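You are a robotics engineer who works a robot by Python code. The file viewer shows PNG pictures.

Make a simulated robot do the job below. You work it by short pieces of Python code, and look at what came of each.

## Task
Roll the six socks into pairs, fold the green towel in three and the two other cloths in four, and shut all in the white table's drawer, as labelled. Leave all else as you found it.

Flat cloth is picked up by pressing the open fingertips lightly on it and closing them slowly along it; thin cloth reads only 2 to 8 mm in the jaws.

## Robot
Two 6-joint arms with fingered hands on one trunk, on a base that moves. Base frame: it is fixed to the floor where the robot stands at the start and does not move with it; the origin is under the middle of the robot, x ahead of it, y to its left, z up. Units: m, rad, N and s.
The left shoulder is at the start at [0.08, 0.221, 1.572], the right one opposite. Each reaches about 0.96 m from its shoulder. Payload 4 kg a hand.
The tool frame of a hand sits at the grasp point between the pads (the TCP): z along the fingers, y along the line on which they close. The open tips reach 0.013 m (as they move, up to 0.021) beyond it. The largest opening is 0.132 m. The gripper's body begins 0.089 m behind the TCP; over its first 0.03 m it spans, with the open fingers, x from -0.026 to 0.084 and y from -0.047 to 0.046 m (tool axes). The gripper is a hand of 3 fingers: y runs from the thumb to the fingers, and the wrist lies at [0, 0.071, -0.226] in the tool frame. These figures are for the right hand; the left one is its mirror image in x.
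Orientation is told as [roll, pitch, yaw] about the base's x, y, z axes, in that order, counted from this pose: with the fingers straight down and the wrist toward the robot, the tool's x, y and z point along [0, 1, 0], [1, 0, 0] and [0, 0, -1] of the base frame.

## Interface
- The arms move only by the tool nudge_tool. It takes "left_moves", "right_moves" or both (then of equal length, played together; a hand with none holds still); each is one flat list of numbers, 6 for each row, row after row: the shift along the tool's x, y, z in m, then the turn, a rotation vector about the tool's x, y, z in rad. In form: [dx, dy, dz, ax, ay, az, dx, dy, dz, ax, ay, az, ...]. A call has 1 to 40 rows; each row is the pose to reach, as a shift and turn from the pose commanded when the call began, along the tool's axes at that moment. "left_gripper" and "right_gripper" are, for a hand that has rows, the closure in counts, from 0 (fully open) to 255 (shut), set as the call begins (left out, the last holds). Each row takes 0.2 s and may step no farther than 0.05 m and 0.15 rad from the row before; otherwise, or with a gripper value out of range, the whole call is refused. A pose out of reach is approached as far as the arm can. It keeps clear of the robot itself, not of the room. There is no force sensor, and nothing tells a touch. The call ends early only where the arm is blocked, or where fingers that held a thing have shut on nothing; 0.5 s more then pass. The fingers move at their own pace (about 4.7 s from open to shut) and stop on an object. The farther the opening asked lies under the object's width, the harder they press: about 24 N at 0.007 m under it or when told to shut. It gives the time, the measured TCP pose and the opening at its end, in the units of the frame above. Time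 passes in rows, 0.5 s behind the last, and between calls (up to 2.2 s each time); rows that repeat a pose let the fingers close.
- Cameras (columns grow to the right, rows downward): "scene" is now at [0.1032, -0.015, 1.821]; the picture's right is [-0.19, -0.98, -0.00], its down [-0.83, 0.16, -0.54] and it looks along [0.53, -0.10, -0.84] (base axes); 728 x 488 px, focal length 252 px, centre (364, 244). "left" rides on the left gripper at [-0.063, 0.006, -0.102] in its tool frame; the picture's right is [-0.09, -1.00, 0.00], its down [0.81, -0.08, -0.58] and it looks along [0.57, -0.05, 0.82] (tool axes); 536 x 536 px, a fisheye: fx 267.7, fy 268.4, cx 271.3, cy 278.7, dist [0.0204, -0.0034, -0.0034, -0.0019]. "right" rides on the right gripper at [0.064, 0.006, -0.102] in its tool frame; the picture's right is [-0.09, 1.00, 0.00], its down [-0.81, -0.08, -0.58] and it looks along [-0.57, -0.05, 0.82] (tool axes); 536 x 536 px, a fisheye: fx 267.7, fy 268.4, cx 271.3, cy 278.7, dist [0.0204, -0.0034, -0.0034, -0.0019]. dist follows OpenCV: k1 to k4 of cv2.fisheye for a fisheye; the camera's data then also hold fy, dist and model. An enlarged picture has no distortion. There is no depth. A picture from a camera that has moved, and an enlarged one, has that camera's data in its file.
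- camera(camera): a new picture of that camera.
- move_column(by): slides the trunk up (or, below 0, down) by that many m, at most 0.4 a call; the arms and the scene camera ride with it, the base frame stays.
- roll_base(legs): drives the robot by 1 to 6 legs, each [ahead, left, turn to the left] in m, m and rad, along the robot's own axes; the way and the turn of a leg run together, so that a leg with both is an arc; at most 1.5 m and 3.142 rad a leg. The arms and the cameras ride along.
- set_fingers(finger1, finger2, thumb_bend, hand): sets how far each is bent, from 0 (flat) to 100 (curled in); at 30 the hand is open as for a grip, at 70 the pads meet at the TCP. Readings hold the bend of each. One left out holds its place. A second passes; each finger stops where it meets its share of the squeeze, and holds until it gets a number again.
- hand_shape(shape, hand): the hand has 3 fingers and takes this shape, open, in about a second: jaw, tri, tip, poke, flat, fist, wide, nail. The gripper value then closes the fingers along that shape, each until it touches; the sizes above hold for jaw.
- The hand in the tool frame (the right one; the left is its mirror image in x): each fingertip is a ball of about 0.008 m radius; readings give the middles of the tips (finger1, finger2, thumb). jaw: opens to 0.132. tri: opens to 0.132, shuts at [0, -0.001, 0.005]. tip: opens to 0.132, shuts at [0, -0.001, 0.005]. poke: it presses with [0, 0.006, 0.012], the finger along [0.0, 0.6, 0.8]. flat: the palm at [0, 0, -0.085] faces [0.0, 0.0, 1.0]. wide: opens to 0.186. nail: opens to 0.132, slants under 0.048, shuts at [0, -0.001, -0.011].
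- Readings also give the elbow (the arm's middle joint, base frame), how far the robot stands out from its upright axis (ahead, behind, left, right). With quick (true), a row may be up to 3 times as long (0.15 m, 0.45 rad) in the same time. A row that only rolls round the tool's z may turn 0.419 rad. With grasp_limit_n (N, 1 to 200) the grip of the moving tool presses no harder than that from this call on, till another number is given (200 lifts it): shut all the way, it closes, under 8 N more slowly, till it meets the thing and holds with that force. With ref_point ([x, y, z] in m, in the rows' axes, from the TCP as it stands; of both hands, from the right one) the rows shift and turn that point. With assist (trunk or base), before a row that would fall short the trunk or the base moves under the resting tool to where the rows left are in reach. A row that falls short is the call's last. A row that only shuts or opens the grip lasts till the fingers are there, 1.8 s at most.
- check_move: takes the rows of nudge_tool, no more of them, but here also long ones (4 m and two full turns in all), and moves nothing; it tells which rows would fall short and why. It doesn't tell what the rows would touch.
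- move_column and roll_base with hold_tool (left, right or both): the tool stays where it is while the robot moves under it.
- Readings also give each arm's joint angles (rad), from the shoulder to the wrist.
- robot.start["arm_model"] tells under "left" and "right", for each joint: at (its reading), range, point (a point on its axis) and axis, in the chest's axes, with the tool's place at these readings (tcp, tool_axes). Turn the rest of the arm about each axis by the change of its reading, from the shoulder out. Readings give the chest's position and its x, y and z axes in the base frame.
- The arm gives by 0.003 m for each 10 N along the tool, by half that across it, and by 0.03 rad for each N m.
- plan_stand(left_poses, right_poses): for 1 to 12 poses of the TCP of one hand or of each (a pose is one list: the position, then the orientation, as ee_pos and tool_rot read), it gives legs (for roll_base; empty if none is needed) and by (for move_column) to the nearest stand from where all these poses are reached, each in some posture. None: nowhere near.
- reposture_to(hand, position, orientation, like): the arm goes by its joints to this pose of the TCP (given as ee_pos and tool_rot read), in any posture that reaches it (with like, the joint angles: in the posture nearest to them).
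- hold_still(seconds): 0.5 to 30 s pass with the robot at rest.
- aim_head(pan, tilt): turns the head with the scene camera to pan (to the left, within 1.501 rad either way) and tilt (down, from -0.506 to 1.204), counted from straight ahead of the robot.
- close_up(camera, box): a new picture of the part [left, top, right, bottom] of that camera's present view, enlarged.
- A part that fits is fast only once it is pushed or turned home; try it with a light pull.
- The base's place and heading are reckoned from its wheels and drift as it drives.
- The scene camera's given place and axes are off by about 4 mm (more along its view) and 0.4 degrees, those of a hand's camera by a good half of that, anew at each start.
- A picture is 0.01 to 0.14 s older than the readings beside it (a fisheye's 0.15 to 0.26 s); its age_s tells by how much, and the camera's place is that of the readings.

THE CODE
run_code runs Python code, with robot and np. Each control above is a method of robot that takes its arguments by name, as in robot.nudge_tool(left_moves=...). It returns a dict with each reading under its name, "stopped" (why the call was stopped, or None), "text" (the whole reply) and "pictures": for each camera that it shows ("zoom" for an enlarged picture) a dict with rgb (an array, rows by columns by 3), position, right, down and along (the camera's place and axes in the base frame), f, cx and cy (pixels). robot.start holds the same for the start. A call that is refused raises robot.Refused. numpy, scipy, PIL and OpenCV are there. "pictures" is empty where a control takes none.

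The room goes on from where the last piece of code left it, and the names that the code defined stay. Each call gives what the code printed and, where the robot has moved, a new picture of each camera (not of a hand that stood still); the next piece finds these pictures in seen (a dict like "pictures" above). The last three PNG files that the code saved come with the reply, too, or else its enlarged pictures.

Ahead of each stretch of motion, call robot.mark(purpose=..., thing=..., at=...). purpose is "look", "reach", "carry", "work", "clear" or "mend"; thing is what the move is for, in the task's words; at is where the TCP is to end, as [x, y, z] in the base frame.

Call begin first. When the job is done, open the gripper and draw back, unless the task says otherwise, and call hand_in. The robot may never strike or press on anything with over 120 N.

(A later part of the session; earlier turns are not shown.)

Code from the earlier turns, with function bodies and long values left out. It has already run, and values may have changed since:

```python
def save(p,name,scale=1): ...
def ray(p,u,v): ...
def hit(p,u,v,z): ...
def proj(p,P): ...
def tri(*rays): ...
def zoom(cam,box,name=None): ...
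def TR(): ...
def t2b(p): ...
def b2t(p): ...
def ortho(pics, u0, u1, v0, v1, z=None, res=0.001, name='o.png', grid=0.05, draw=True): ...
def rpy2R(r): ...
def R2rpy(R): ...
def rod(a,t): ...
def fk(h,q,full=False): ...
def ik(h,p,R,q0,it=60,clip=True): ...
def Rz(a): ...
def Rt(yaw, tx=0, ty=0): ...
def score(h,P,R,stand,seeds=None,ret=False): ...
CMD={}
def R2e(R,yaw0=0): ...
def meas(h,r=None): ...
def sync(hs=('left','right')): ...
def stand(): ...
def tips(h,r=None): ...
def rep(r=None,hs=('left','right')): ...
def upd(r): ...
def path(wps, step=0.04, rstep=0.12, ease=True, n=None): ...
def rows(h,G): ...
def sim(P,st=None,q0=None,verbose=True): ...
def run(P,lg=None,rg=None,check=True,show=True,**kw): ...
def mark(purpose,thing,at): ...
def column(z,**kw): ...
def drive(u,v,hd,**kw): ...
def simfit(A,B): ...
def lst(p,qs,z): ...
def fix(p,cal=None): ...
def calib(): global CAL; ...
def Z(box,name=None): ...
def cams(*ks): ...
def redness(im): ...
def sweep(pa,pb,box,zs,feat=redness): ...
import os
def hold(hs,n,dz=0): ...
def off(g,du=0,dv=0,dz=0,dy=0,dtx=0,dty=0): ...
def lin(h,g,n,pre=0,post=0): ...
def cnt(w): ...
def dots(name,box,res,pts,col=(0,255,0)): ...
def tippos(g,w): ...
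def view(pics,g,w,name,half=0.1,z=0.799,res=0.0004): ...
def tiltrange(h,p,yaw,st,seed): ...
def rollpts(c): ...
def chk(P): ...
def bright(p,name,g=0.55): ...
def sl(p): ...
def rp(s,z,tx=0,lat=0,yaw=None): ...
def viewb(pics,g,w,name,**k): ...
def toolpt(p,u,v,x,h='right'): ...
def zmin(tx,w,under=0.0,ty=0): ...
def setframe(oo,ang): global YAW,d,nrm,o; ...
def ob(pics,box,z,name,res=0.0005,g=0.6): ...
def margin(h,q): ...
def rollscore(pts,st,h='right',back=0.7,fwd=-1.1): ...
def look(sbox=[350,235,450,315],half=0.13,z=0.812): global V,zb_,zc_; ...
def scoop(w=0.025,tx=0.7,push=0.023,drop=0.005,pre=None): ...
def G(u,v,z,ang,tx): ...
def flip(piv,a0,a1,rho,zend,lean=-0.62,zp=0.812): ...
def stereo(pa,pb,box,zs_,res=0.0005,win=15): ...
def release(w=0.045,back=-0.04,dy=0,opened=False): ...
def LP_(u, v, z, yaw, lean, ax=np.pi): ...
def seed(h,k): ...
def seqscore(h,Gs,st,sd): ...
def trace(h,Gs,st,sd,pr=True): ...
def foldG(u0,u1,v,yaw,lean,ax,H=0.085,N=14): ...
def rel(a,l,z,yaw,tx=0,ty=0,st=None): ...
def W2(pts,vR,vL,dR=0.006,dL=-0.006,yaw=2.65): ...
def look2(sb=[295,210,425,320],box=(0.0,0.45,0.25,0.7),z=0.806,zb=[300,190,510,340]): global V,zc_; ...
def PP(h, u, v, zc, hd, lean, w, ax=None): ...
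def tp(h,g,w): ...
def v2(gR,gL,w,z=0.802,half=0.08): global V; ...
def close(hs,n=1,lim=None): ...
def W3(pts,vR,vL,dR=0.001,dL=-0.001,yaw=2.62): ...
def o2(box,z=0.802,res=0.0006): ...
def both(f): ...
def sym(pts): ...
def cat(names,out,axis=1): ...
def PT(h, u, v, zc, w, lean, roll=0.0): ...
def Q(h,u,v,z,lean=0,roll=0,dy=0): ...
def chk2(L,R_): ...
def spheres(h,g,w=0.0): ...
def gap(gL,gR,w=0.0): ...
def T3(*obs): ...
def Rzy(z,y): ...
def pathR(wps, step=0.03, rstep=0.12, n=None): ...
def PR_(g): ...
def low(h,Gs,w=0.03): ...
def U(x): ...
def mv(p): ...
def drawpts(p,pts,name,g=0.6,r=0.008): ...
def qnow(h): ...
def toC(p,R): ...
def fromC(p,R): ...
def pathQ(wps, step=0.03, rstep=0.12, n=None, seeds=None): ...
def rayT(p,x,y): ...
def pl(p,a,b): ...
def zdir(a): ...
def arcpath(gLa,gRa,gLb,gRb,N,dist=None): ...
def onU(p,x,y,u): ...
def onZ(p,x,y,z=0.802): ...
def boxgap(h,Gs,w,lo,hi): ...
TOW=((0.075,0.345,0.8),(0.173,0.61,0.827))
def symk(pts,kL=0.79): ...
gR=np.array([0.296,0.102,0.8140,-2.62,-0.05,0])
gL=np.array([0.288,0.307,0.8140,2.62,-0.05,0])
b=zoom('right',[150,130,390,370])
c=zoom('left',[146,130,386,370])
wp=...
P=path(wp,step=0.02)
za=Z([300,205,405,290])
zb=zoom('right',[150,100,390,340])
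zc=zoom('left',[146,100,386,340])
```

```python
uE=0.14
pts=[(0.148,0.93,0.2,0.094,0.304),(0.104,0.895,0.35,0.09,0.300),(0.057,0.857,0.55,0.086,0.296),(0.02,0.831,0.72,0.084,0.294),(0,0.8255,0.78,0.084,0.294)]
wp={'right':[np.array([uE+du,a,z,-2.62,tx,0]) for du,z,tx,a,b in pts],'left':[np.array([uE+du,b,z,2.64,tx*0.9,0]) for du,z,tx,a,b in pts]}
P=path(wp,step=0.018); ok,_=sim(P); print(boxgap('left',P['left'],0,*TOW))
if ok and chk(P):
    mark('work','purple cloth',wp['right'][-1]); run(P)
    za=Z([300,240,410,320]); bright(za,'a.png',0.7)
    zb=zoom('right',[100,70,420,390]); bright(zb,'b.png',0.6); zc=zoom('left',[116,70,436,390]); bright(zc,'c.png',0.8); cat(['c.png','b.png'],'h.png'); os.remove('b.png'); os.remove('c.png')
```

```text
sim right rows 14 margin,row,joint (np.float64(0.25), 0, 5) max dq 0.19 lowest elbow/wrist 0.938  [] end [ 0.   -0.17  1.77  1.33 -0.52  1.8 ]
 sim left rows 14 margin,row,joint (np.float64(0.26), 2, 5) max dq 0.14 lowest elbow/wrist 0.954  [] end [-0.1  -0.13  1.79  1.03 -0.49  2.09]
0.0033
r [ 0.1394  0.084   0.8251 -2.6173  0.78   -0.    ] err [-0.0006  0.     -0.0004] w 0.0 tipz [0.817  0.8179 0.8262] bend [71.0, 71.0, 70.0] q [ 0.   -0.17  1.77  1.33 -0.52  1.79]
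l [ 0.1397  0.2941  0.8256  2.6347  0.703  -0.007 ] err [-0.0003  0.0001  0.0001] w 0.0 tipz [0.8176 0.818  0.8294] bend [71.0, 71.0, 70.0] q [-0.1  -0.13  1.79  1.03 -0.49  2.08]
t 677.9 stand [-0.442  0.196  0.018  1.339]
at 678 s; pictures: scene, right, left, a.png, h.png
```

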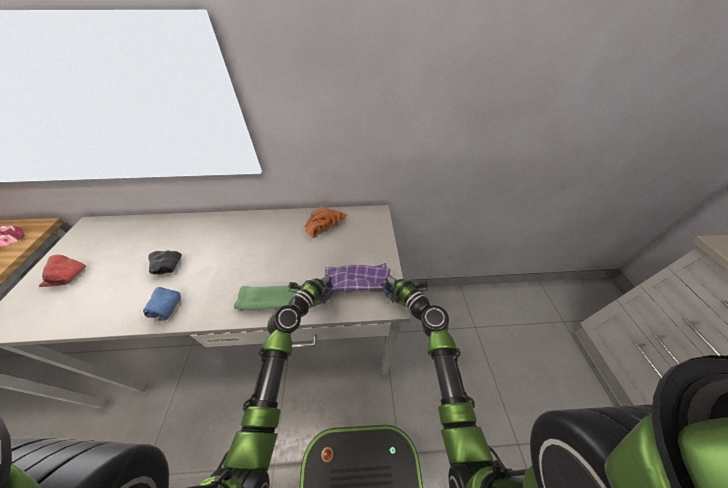

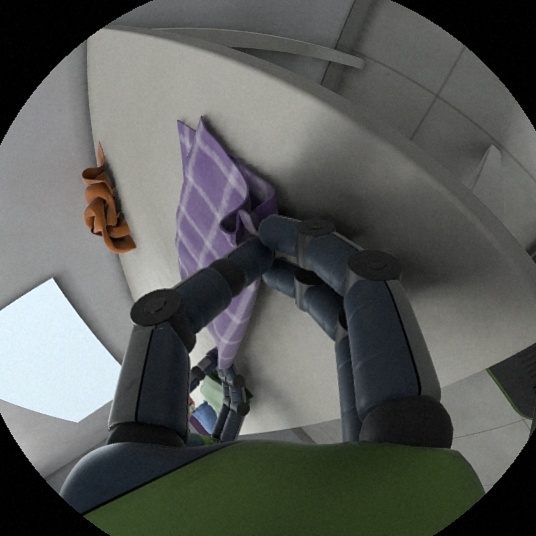

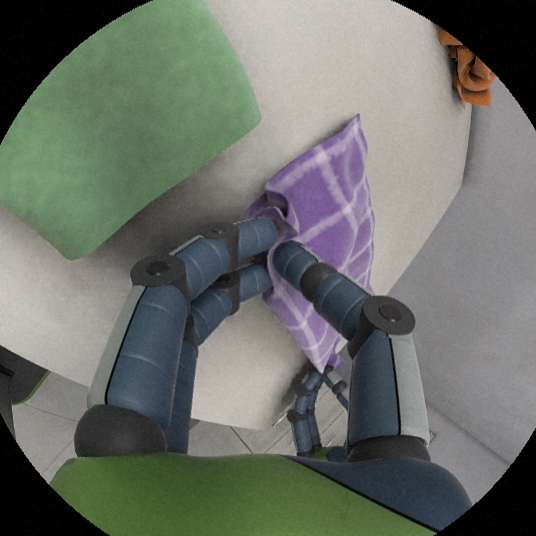

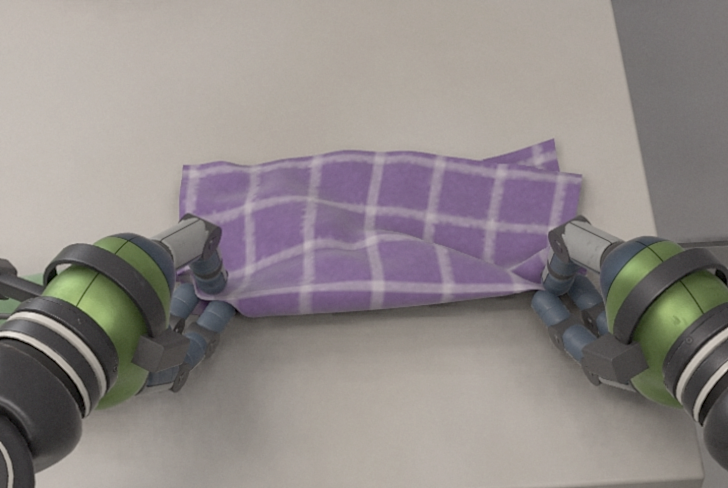

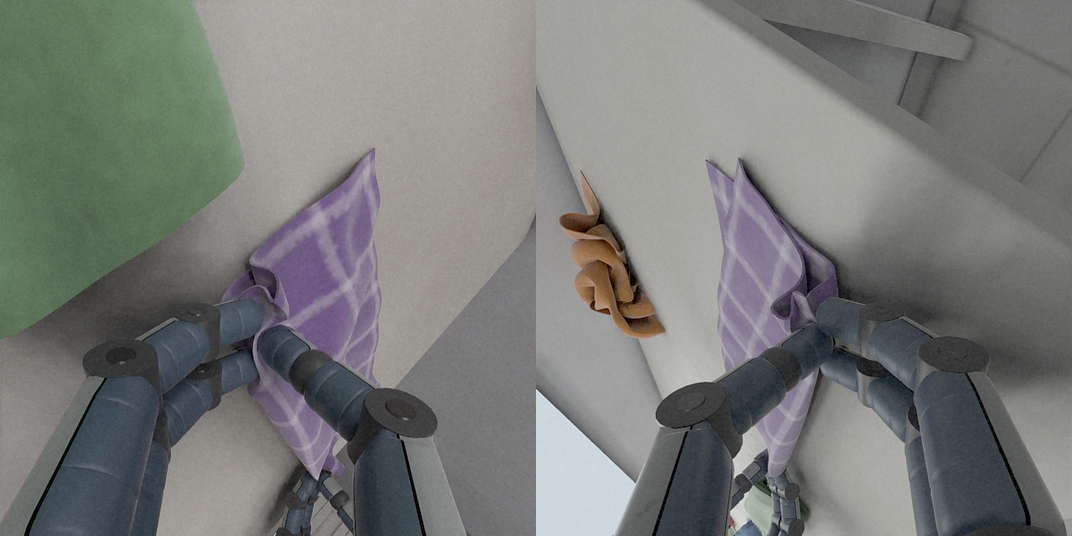

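```python
vR_,vL_=0.085,0.293
pts1=[(0.10,0.865,0.65,2.6),(0.05,0.925,0.5,2.55),(0.012,0.952,0.45,2.5)]
pts2=[(0.008,0.90,0.35,2.5),(0.02,0.855,0.25,2.52),(0.06,0.832,0.1,2.55),(0.13,0.825,0.0,2.58),(0.215,0.821,-0.08,2.62)]
def WW(pts,vR,vL): return {'right':[np.array([u,vR,z,-yw,tx,0]) for u,z,tx,yw in pts],'left':[np.array([u,vL,z,yw,tx,0]) for u,z,tx,yw in pts]}
P=path(WW(pts1+pts2,vR_,vL_),step=0.02); sim(P); print(boxgap('left',P['left'],0,*TOW))
```

```text
sim right rows 26 margin,row,joint (np.float64(0.15), 12, 1) max dq 0.17 lowest elbow/wrist 0.951  [] end [-0.14  0.44  1.34  0.22 -1.2   2.76]
 sim left rows 26 margin,row,joint (np.float64(0.17), 9, 2) max dq 0.10 lowest elbow/wrist 0.962  [] end [-0.2   0.47  1.29  0.21 -1.18  2.78]
0.008
at 678 s; pictures: none, as the robot has not moved
```

```python
pts1=[(0.10,0.865,0.65,2.6),(0.045,0.925,0.5,2.53),(-0.003,0.95,0.42,2.48),(-0.008,0.905,0.33,2.48)]
P=path(WW(pts1,vR_,vL_),step=0.018); ok,_=sim(P)
if ok and chk(P):
    mark('mend','purple cloth',P['right'][-1]); run(P)
    za=Z([295,275,420,360]); bright(za,'a.png',0.7)
    zb=zoom('right',[150,100,390,340]); bright(zb,'b.png',0.6); zc=zoom('left',[146,100,386,340]); bright(zc,'c.png',0.8); cat(['c.png','b.png'],'h.png'); os.remove('b.png'); os.remove('c.png')
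```

```text
sim right rows 15 margin,row,joint (np.float64(0.12), 11, 2) max dq 0.16 lowest elbow/wrist 0.949  [] end [-0.08 -0.31  2.36  0.52 -1.16  2.6 ]
 sim left rows 15 margin,row,joint (np.float64(0.14), 11, 2) max dq 0.08 lowest elbow/wrist 0.961  [] end [-0.17 -0.28  2.34  0.48 -1.14  2.65]
r [-0.0092  0.0852  0.9044 -2.4813  0.337  -0.002 ] err [-0.0012  0.0002 -0.0006] w 0.0 tipz [0.8967 0.8973 0.9019] bend [71.0, 71.0, 70.0] q [-0.08 -0.32  2.37  0.53 -1.14  2.6 ]
l [-0.0087  0.2931  0.9056  2.4827  0.33   -0.002 ] err [-0.0007  0.0001  0.0006] w 0.0 tipz [0.8981 0.8983 0.905 ] bend [71.0, 71.0, 70.0] q [-0.17 -0.29  2.35  0.48 -1.14  2.65]
t 681.6 stand [-0.442  0.196  0.018  1.339]
at 682 s; pictures: scene, right, left, a.png, h.png
```

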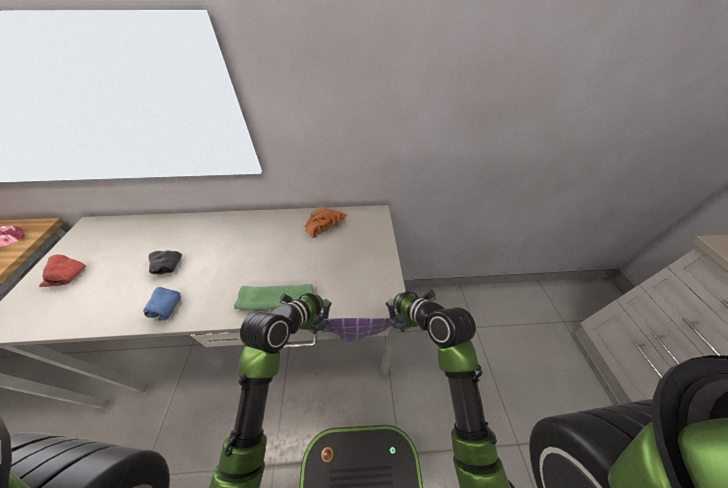

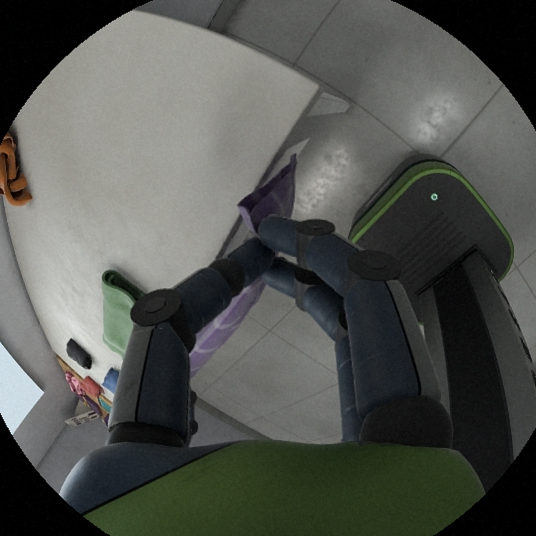

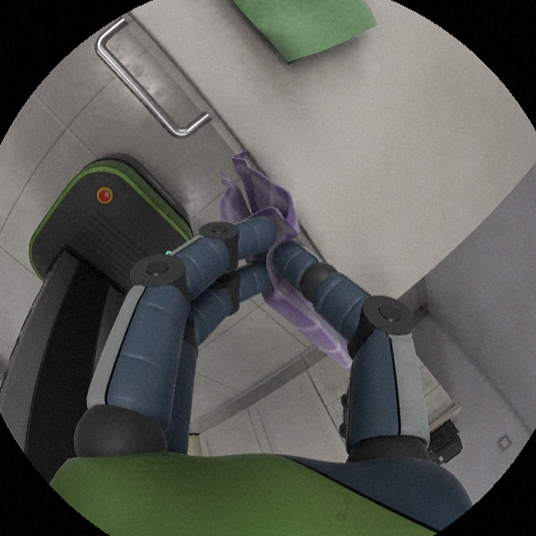

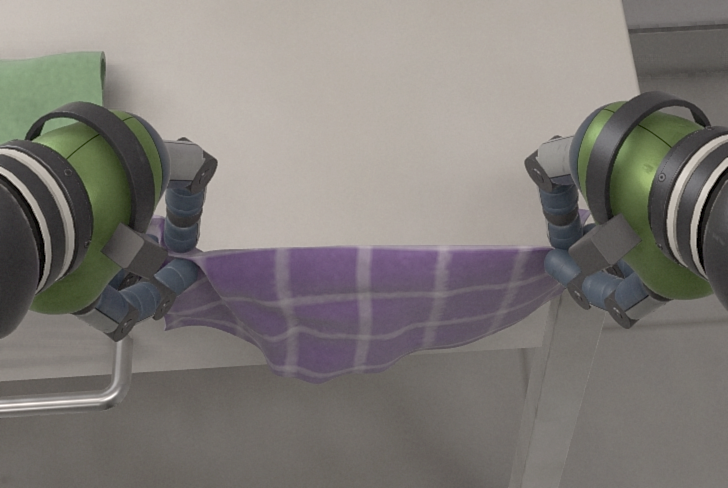

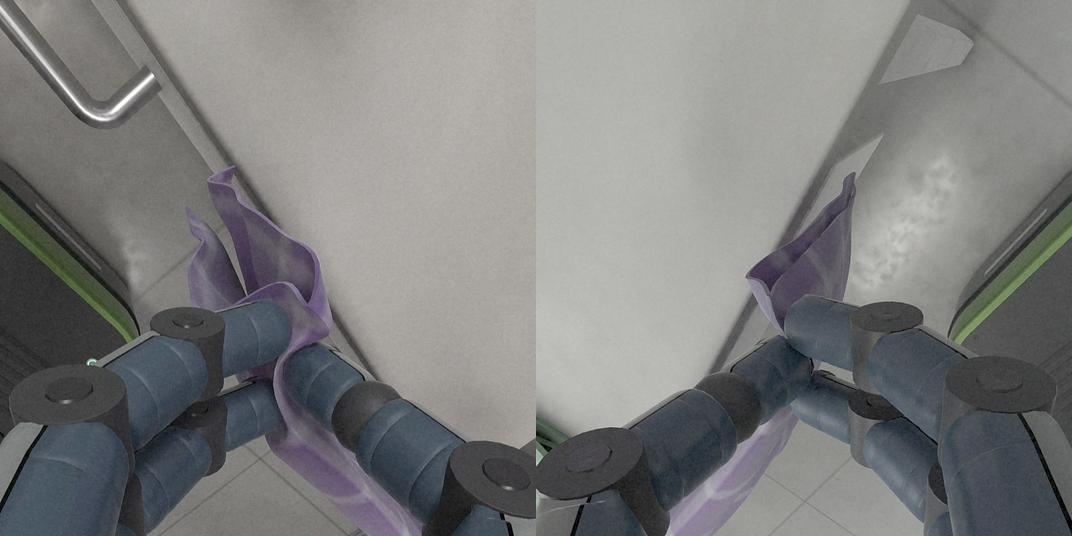

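```python
pts2=[(0.003,0.862,0.27,2.5),(0.03,0.838,0.17,2.53),(0.075,0.828,0.07,2.56),(0.14,0.824,-0.02,2.6),(0.205,0.821,-0.1,2.62)]
P=path(WW(pts2,vR_,vL_),step=0.016); ok,_=sim(P); print(boxgap('left',P['left'],0,*TOW))
if ok and chk(P):
    mark('work','purple cloth',P['right'][-1]); run(P)
    za=Z([300,250,415,330]); bright(za,'a.png',0.7); ob(za,(0.0,0.32,0.0,0.38),0.804,'o.png',0.0006,0.7)
    zb=zoom('right',[180,130,480,430]); bright(zb,'b.png',0.6); zc=zoom('left',[56,130,356,430]); bright(zc,'c.png',0.8); cat(['c.png','b.png'],'h.png'); os.remove('b.png'); os.remove('c.png')
```

```text
sim right rows 18 margin,row,joint (np.float64(0.12), 0, 1) max dq 0.08 lowest elbow/wrist 0.963  [] end [-0.14  0.43  1.37  0.21 -1.23  2.77]
 sim left rows 18 margin,row,joint (np.float64(0.15), 0, 1) max dq 0.08 lowest elbow/wrist 0.963  [] end [-0.2   0.46  1.32  0.2  -1.21  2.79]
0.0208
r [ 0.2041  0.0853  0.821  -2.6223 -0.094  -0.002 ] err [-0.0009  0.0003  0.    ] w 0.0 tipz [0.8151 0.816  0.8154] bend [71.0, 71.0, 70.0] q [-0.15  0.41  1.4   0.21 -1.24  2.78]
l [ 0.2043  0.2929  0.8215  2.6207 -0.094   0.002 ] err [-0.0007 -0.0001  0.0005] w 0.0 tipz [0.8158 0.8158 0.8165] bend [71.0, 71.0, 70.0] q [-0.2   0.44  1.36  0.2  -1.22  2.79]
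t 686.4 stand [-0.442  0.196  0.018  1.339]
at 686 s; pictures: scene, right, left, a.png, o.png, h.png
```

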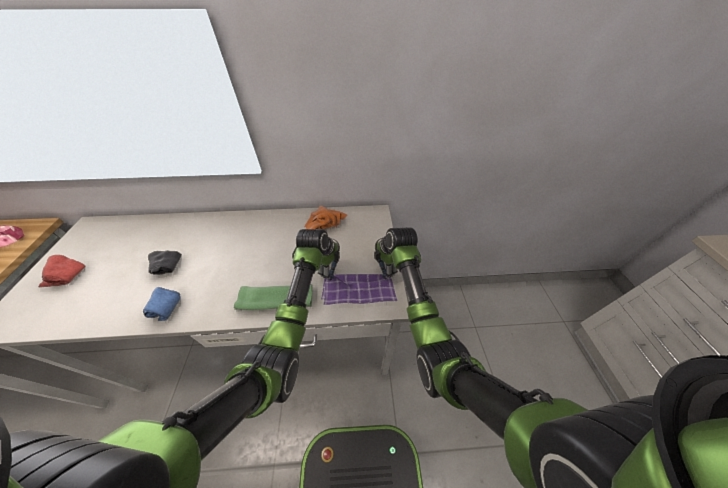

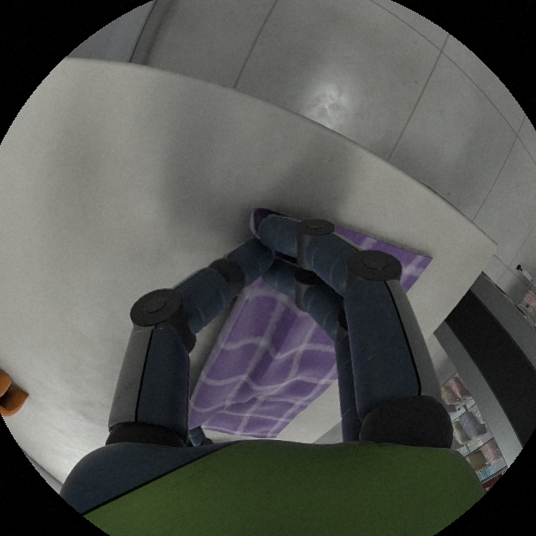

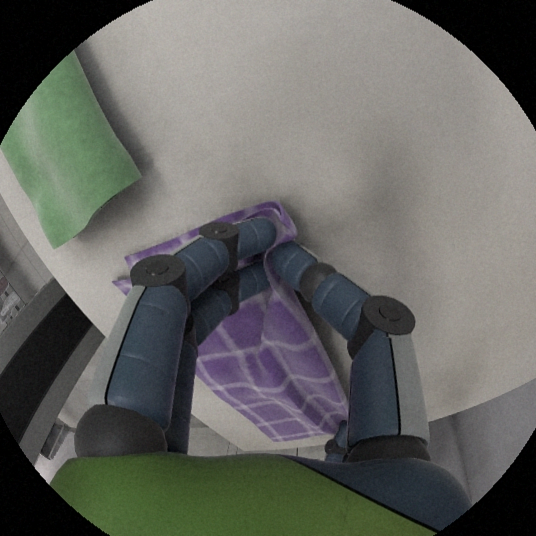

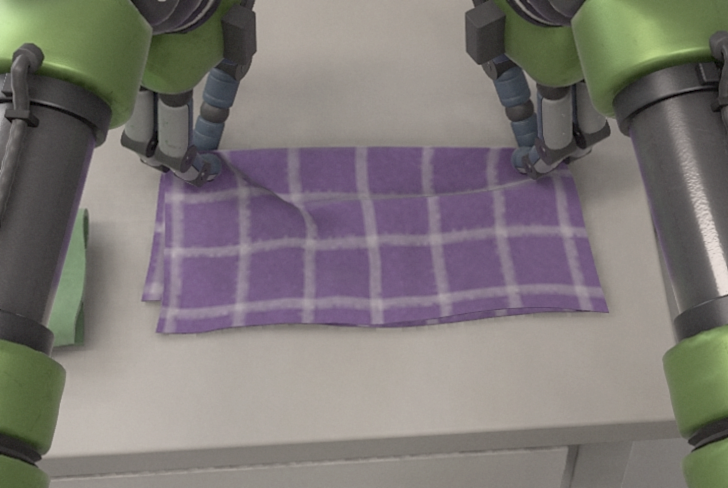

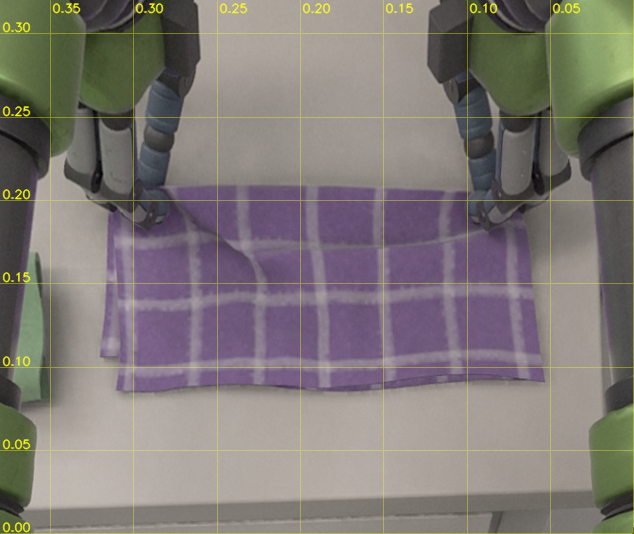

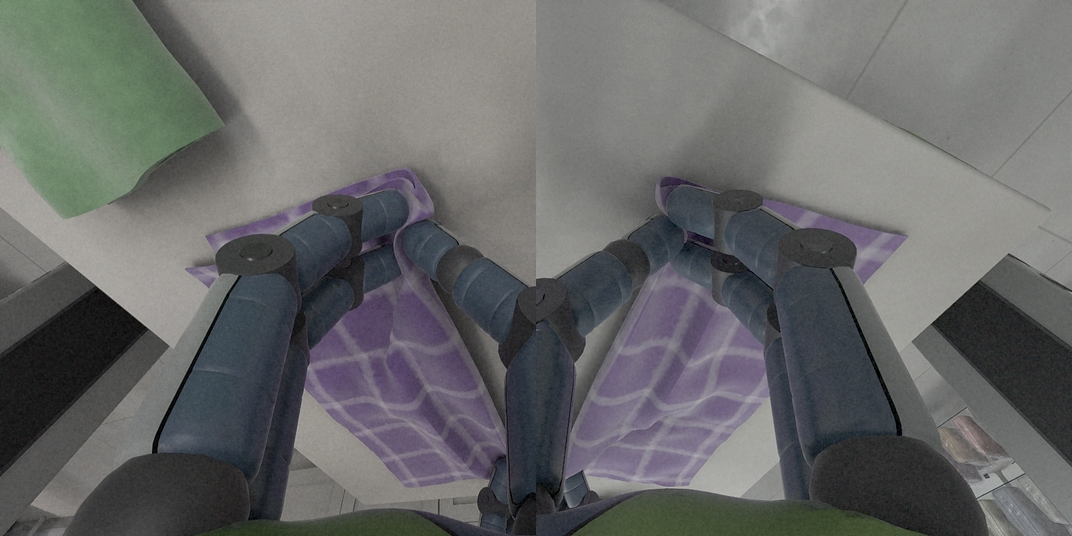

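```python
cR,cL=CMD['right'].copy(),CMD['left'].copy()
mark('clear','purple cloth',off(cR,0.02,0,0.08))
P=path(sym([(0.011,-0.003,0.8215,-0.08)]),n=3); run(P,lg=cnt(0.028),rg=cnt(0.028),show=False)
P=path(sym([(0.026,-0.003,0.8215,-0.04),(0.034,0.0,0.845,0.0),(0.02,0.01,0.90,0.1)]),step=0.015); run(P)
za=Z([300,250,415,330]); ob(za,(0.0,0.32,0.0,0.38),0.804,'o.png',0.0006,0.7)
V=cams(); o2((0.0,0.3,0.0,0.38),0.804,0.0007)
```

```text
r [ 0.2243  0.0745  0.8996 -2.6243  0.101  -0.004 ] err [-0.0007 -0.0005 -0.0004] w 0.0277 tipz [0.8923 0.8927 0.8986] bend [62.0, 61.0, 61.0] q [-0.09  0.39  1.62  0.31 -1.27  2.75]
l [0.225  0.3032 0.9002 2.6227 0.098  0.    ] err [0.     0.0002 0.0002] w 0.0295 tipz [0.8929 0.8936 0.8991] bend [61.0, 61.0, 61.0] q [-0.15  0.42  1.58  0.29 -1.25  2.77]
t 689.6 stand [-0.442  0.196  0.018  1.339]
at 690 s; pictures: scene, right, left, o.png, h.png
```

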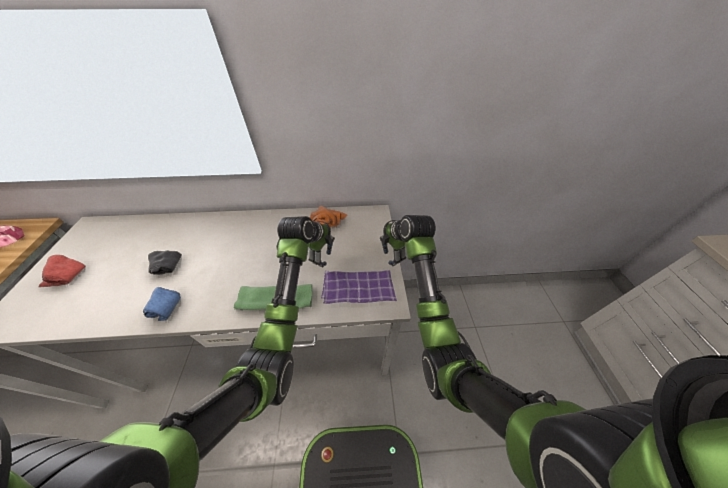

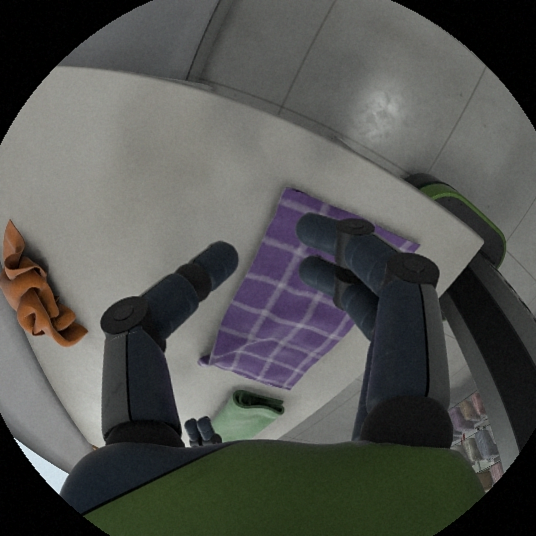

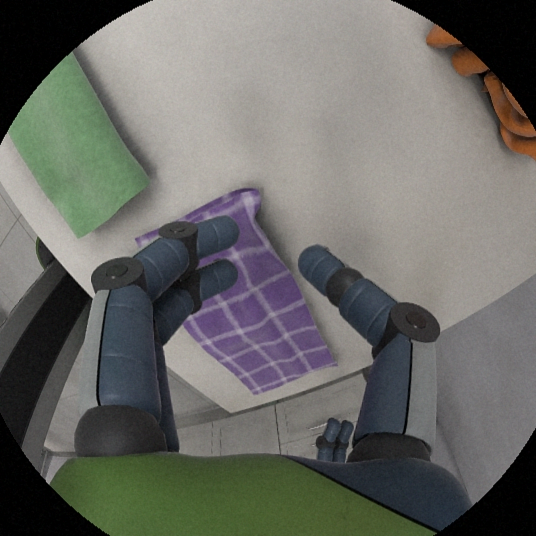

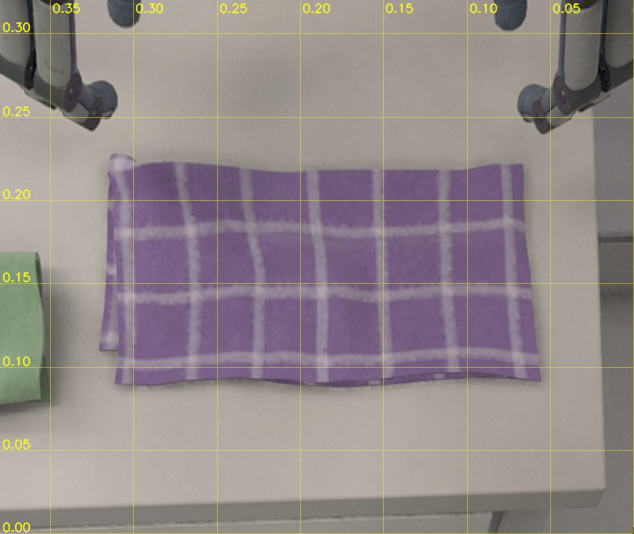

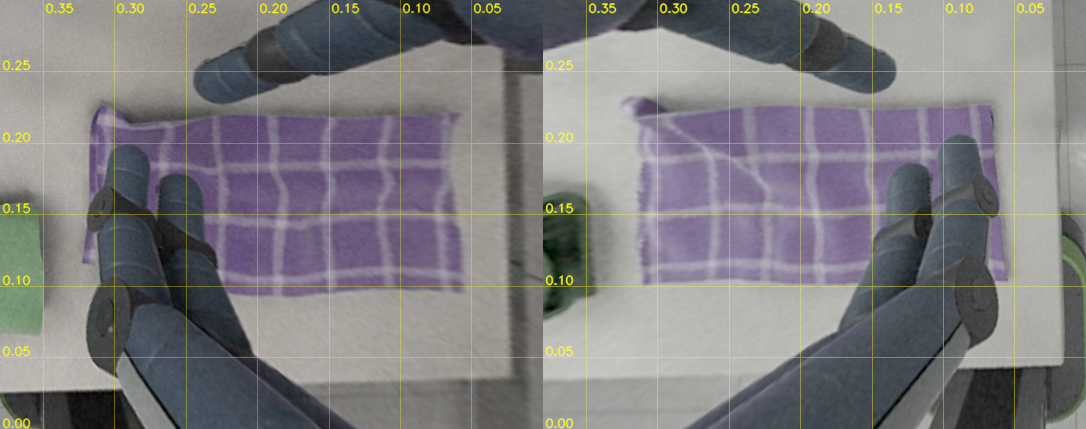

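```python
st=stand(); res=[]
def poses(far,uF,uN,v,z,leanF,leanN,dyF,dyN,w=0.03):
    near='left' if far=='right' else 'right'
    o={}
    for h,u,le,dy in((far,uF,leanF,dyF),(near,uN,leanN,dyN)):
        hd=(-np.pi/2 if h=='right' else np.pi/2)+dy
        o[h]=PP(h,u,v,z,hd,le,w) if abs(le)>1e-6 else Q(h,u,v,z+0.005,0,0,dy)
    return o
print(PP('left',0.115,0.19,0.81,np.pi/2,0.4,0.03).round(3),PP('right',0.115,0.19,0.81,-np.pi/2,0.4,0.03).round(3))
for far in('right','left'):
  for leanF in(0,0.15):
    for leanN in(0.3,0.45,0.6):
        ms=[];gs=[]
        for v,z in((0.19,0.811),(0.19,0.95),(-0.02,0.95),(-0.02,0.85)):
            o_=poses(far,0.203,0.117,v,z,leanF,leanN,0,0)
            ms.append([round(float(score(h,o_[h][:3],Rt(*o_[h][3:]),st,[qnow(h)])),2) for h in('left','right')]); 
        print(far,leanF,leanN,ms,gap(o_['left'],o_['right'],0.03))
```

```text
[ 0.118  0.188  0.817  1.335 -0.098 -0.388] [ 0.118  0.192  0.817 -1.335 -0.098  0.388]
right 0 0.3 [[0.5, 0.52], [0.2, 0.24], [0.5, 0.0], [0.73, 0.18]] (-0.017, (4, 3))
right 0 0.45 [[0.59, 0.52], [0.3, 0.24], [0.58, 0.0], [0.81, 0.18]] (-0.001, (4, 3))
right 0 0.6 [[0.51, 0.52], [0.42, 0.24], [0.67, 0.0], [0.85, 0.18]] (0.018, (4, 3))
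right 0.15 0.3 [[0.5, 0.46], [0.2, 0.18], [0.5, -0.12], [0.73, 0.12]] (-0.026, (4, 3))
right 0.15 0.45 [[0.59, 0.46], [0.3, 0.18], [0.58, -0.12], [0.81, 0.12]] (-0.013, (4, 3))
right 0.15 0.6 [[0.51, 0.46], [0.42, 0.18], [0.67, -0.12], [0.85, 0.12]] (0.006, (4, 3))
left 0 0.3 [[0.56, 0.48], [0.27, 0.17], [0.41, -0.17], [-0.05, 0.11]] (-0.017, (3, 4))
left 0 0.45 [[0.56, 0.56], [0.27, 0.27], [0.41, 0.01], [-0.05, 0.22]] (-0.001, (3, 4))
left 0 0.6 [[0.56, 0.47], [0.27, 0.4], [0.41, 0.13], [-0.05, 0.35]] (0.018, (3, 4))
left 0.15 0.3 [[0.49, 0.48], [0.21, 0.17], [0.48, -0.17], [-0.09, 0.11]] (-0.026, (3, 4))
left 0.15 0.45 [[0.49, 0.56], [0.21, 0.27], [0.48, 0.01], [-0.09, 0.22]] (-0.013, (3, 4))
left 0.15 0.6 [[0.49, 0.47], [0.21, 0.4], [0.48, 0.13], [-0.09, 0.35]] (0.006, (3, 4))
at 690 s; pictures: none, as the robot has not moved
```

```python
gR=np.array([0.204,0.1912,0.8143,-np.pi/2+0.04,-0.03,0]); gL=PP('left',0.114,0.187,0.8094,np.pi/2+0.04,0.58,0.03)
print(gL.round(3),gap(gL,gR,0.03),tp('left',gL,0.03).round(4),tp('right',gR,0.03).round(4),low('left',[gL]))
wp={'right':[PR_(off(gR,0.006,-0.035,0.06,dy=-0.25)),PR_(off(gR,dz=0.018)),PR_(gR)],'left':[PR_(off(gL,0.0,0.04,0.06,dy=0.25)),PR_(off(gL,dz=0.018)),PR_(gL)]}
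P=pathR(wp,step=0.02); ok,_=sim(P); gs=[gap(a,b,0.03)[0] for a,b in zip(P['left'],P['right'])]; print(gs,boxgap('left',P['left'],0.03,*TOW))
if ok and min(gs)>0.008 and chk(P):
    mark('reach','purple cloth',gR); run(P,lg=cnt(0.03),rg=cnt(0.03))
    za=Z([300,250,415,330]); bright(za,'a.png',0.7)
    b=zoom('right',[150,130,390,370]); bright(b,'b.png',0.6); c=zoom('left',[146,130,386,370]); bright(c,'c.png',0.8); cat(['c.png','b.png'],'h.png'); os.remove('b.png'); os.remove('c.png')
```

```text
[ 0.116  0.186  0.817  1.396 -0.139 -0.565] (0.02, (4, 3)) [[0.1327 0.2055 0.8221]
 [0.113  0.2108 0.8094]
 [0.115  0.1632 0.8094]] [[0.2169 0.1686 0.81  ]
 [0.1929 0.1676 0.81  ]
 [0.2031 0.214  0.8086]] 0.801
 sim right rows 16 margin,row,joint (np.float64(0.3), 0, 5) max dq 0.08 lowest elbow/wrist 1.010  [] end [-0.24  0.6   1.06  0.65 -1.5   1.8 ]
 sim left rows 16 margin,row,joint (np.float64(0.29), 0, 5) max dq 0.09 lowest elbow/wrist 0.968  [] end [-0.44  0.08  1.74  0.47 -1.23  1.55]
[0.135, 0.127, 0.111, 0.098, 0.087, 0.078, 0.072, 0.07, 0.069, 0.054, 0.04, 0.026, 0.018, 0.02, 0.02, 0.02] 0.0641
r [ 0.2036  0.1915  0.816  -1.5303 -0.023   0.    ] err [-0.0004  0.0003  0.0017] w 0.0296 tipz [0.8112 0.8114 0.811 ] bend [61.0, 61.0, 61.0] q [-0.24  0.59  1.08  0.66 -1.51  1.8 ]
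l [ 0.1158  0.1858  0.818   1.3967 -0.14   -0.567 ] err [-0.0004  0.0002  0.0012] w 0.0295 tipz [0.8231 0.8108 0.8115] bend [61.0, 61.0, 61.0] q [-0.44  0.07  1.75  0.47 -1.23  1.55]
t 694.3 stand [-0.442  0.196  0.018  1.339]
at 694 s; pictures: scene, right, left, a.png, h.png
```

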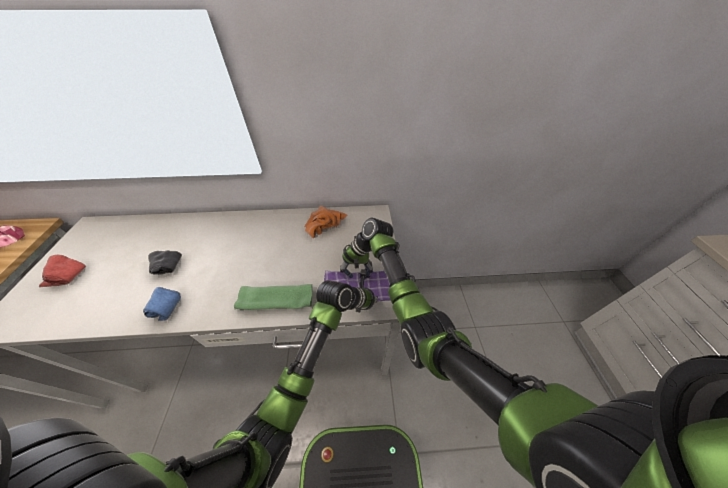

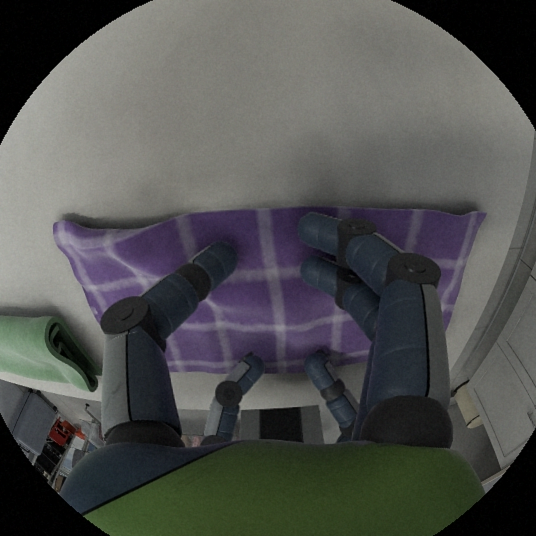

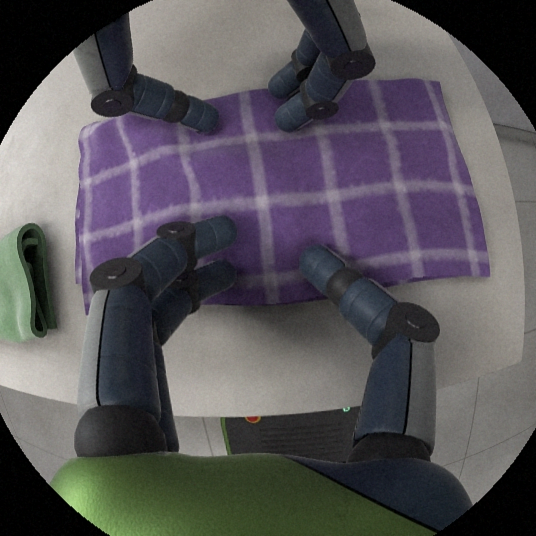

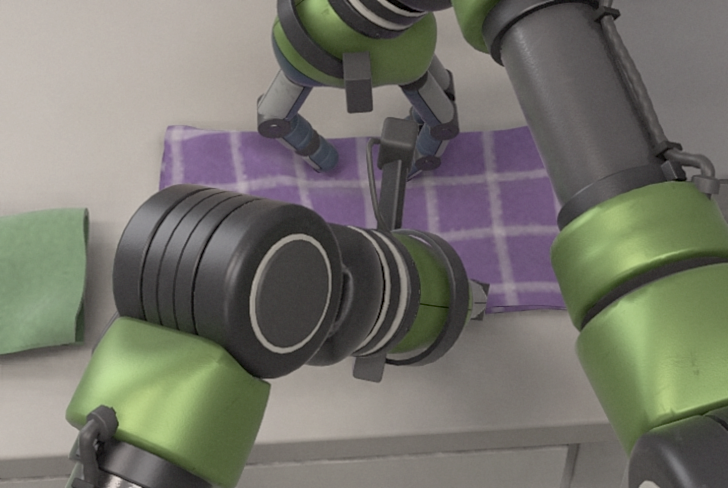

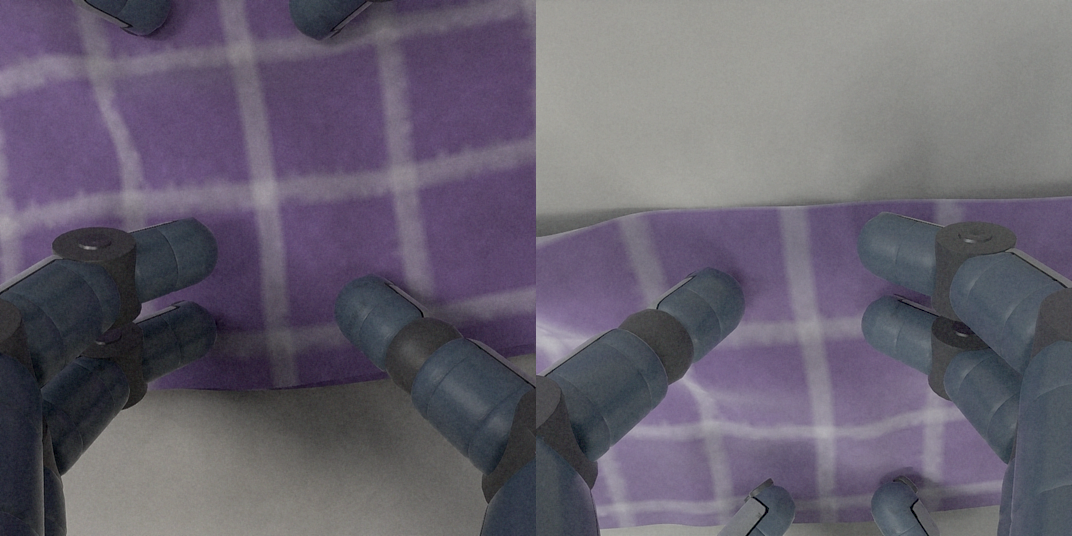

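```python
mark('work','purple cloth',gR); ok=close(['right','left'],lim=7)
b=zoom('right',[150,130,390,370]); bright(b,'b.png',0.6); c=zoom('left',[146,130,386,370]); bright(c,'c.png',0.8); cat(['c.png','b.png'],'h.png'); os.remove('b.png'); os.remove('c.png')
```

```text
r [ 0.2037  0.1919  0.8168 -1.5303 -0.024   0.    ] err [-0.0003  0.0007  0.0025] w 0.0 tipz [0.8113 0.8107 0.811 ] bend [71.0, 71.0, 70.0] q [-0.25  0.59  1.08  0.66 -1.51  1.8 ]
l [ 0.1163  0.1865  0.8191  1.3967 -0.147  -0.569 ] err [0.0002 0.001  0.0023] w 0.0 tipz [0.8216 0.81   0.8151] bend [71.0, 68.0, 70.0] q [-0.44  0.07  1.75  0.46 -1.23  1.55]
t 696.3 stand [-0.442  0.196  0.018  1.339]
at 696 s; pictures: scene, right, left, h.png
```

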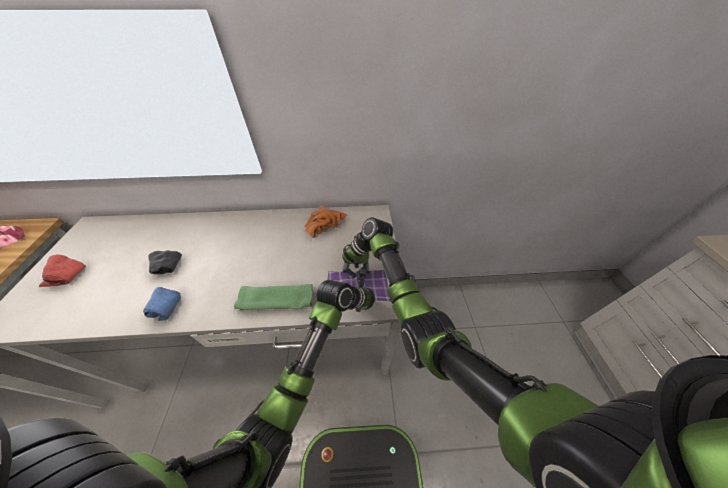

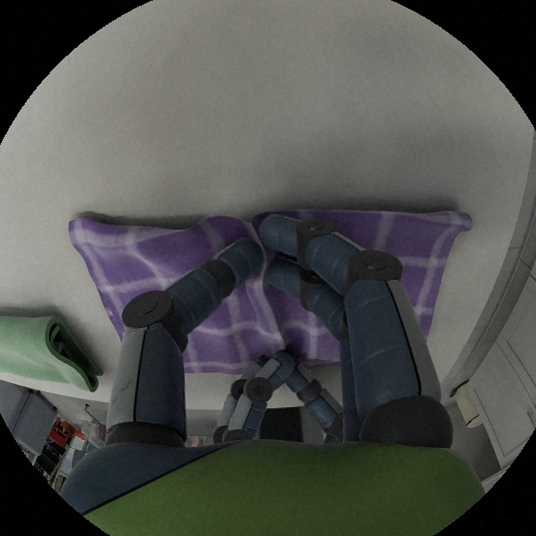

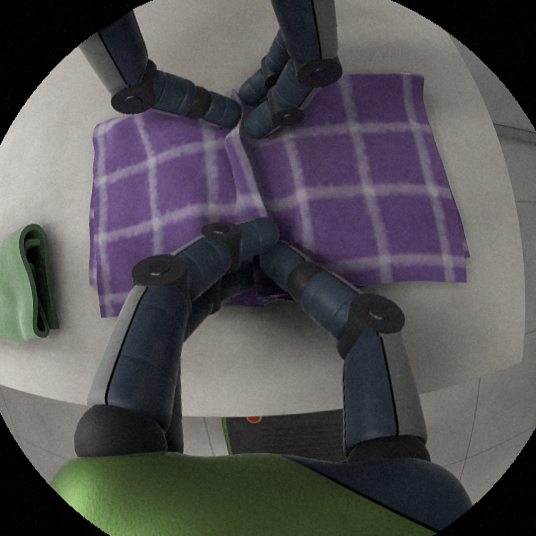

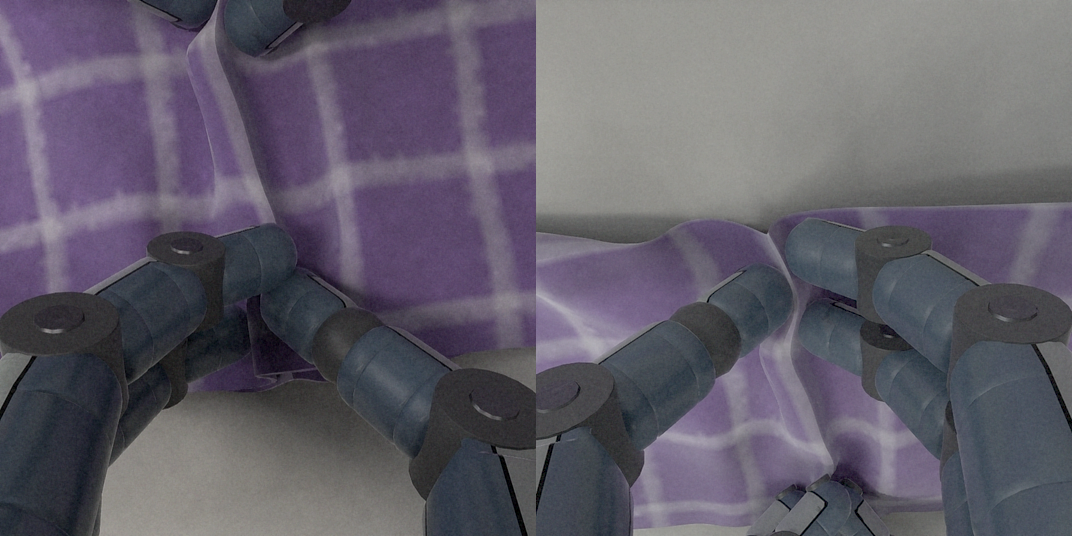

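```python
G_={h:np.array([off(CMD[h],dz=dz) for dz in(0.001,0.002,0.008,0.02,0.033,0.042)]) for h in('left','right')}
run(G_,lg=255,rg=255,grasp_limit_n=14)
za=Z([310,250,410,325]); bright(za,'a.png',0.7)
b=zoom('right',[110,130,430,450]); bright(b,'b.png',0.6); c=zoom('left',[106,80,426,400]); bright(c,'c.png',0.8); cat(['c.png','b.png'],'h.png'); os.remove('b.png'); os.remove('c.png')
```

```text
l [ 0.1159  0.1862  0.8586  1.3967 -0.141  -0.566 ] err [-0.0003  0.0006 -0.0002] w 0.0 tipz [0.8611 0.8493 0.856 ] bend [72.0, 70.0, 70.0] q [-0.44  0.09  1.85  0.45 -1.34  1.61]
r [ 0.2036  0.1915  0.8564 -1.5293 -0.026   0.    ] err [-0.0004  0.0003  0.0001] w 0.0 tipz [0.8507 0.8506 0.852 ] bend [71.0, 71.0, 70.0] q [-0.25  0.59  1.2   0.65 -1.6   1.88]
t 698.2 stand [-0.442  0.196  0.018  1.339]
at 699 s; pictures: scene, right, left, a.png, h.png
```

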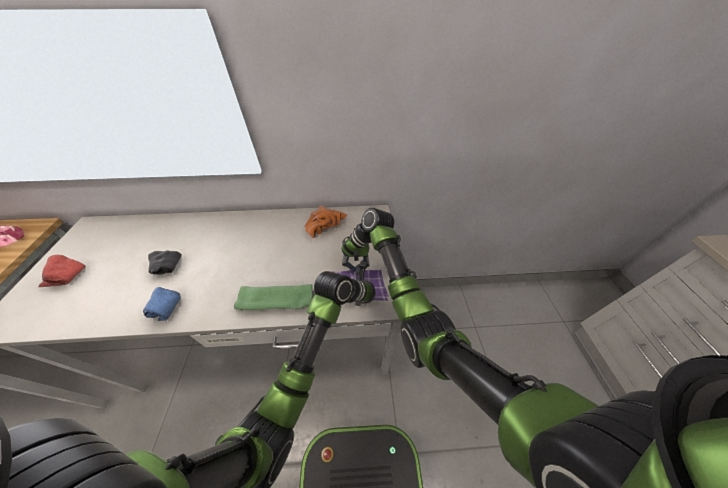

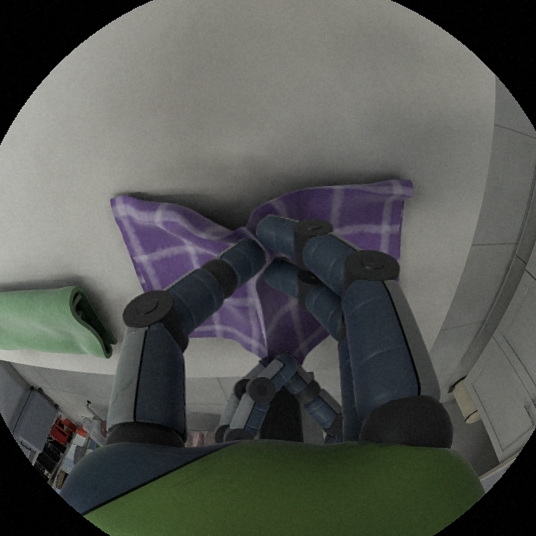

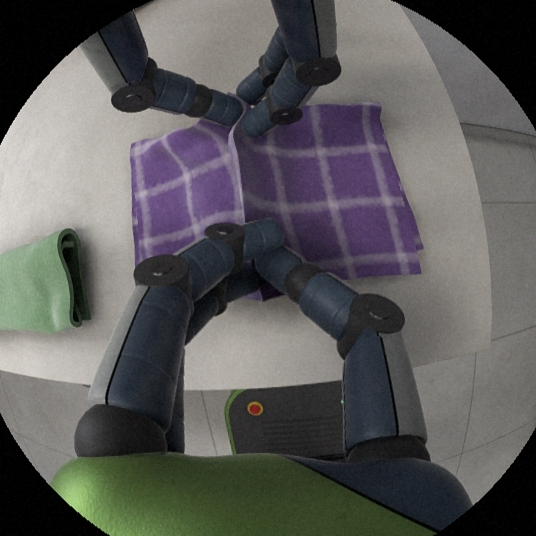

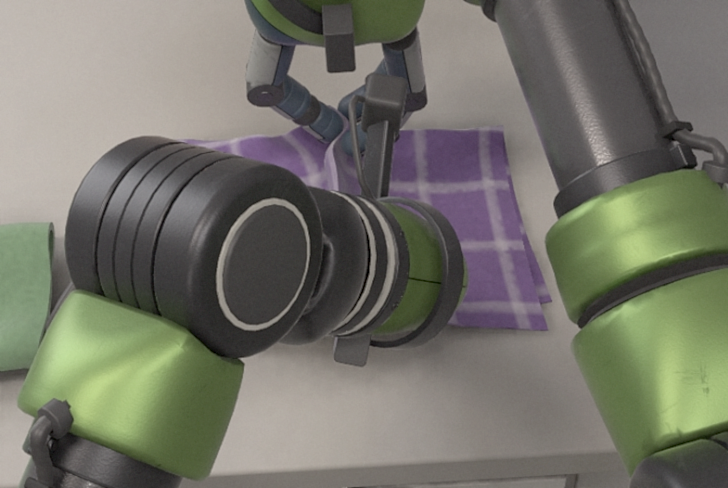

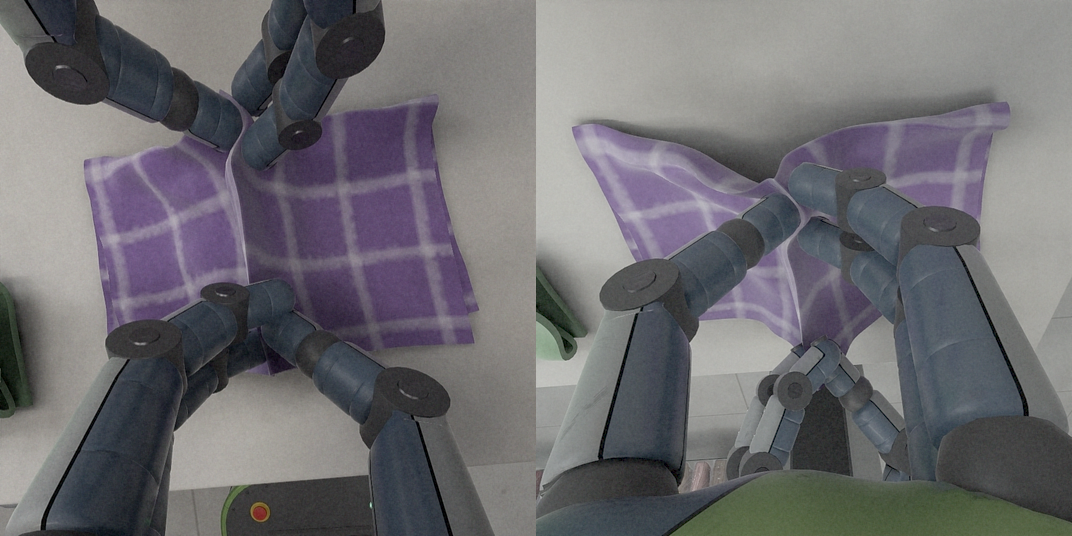

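```python
wp={h:[off(CMD[h],dz=0.05),off(CMD[h],dv=-0.01,dz=0.092)] for h in('left','right')}
P=path(wp,step=0.018); run(P)
za=Z([310,215,410,305]); bright(za,'a.png',0.7)
b=zoom('right',[130,130,410,410]); bright(b,'b.png',0.6); c=zoom('left',[126,80,406,360]); bright(c,'c.png',0.8); cat(['c.png','b.png'],'h.png'); os.remove('b.png'); os.remove('c.png')
```

```text
l [ 0.1161  0.1762  0.9504  1.3967 -0.143  -0.564 ] err [-0.      0.0006 -0.0004] w 0.0 tipz [0.9529 0.9411 0.9478] bend [72.0, 70.0, 70.0] q [-0.46  0.2   2.01  0.43 -1.57  1.74]
r [ 0.2029  0.1811  0.9479 -1.5293 -0.024  -0.    ] err [-0.0011 -0.0001 -0.0004] w 0.0 tipz [0.9422 0.9421 0.9436] bend [71.0, 71.0, 70.0] q [-0.23  0.64  1.38  0.68 -1.8   2.01]
t 703.4 stand [-0.442  0.196  0.018  1.339]
at 704 s; pictures: scene, right, left, a.png, h.png
```

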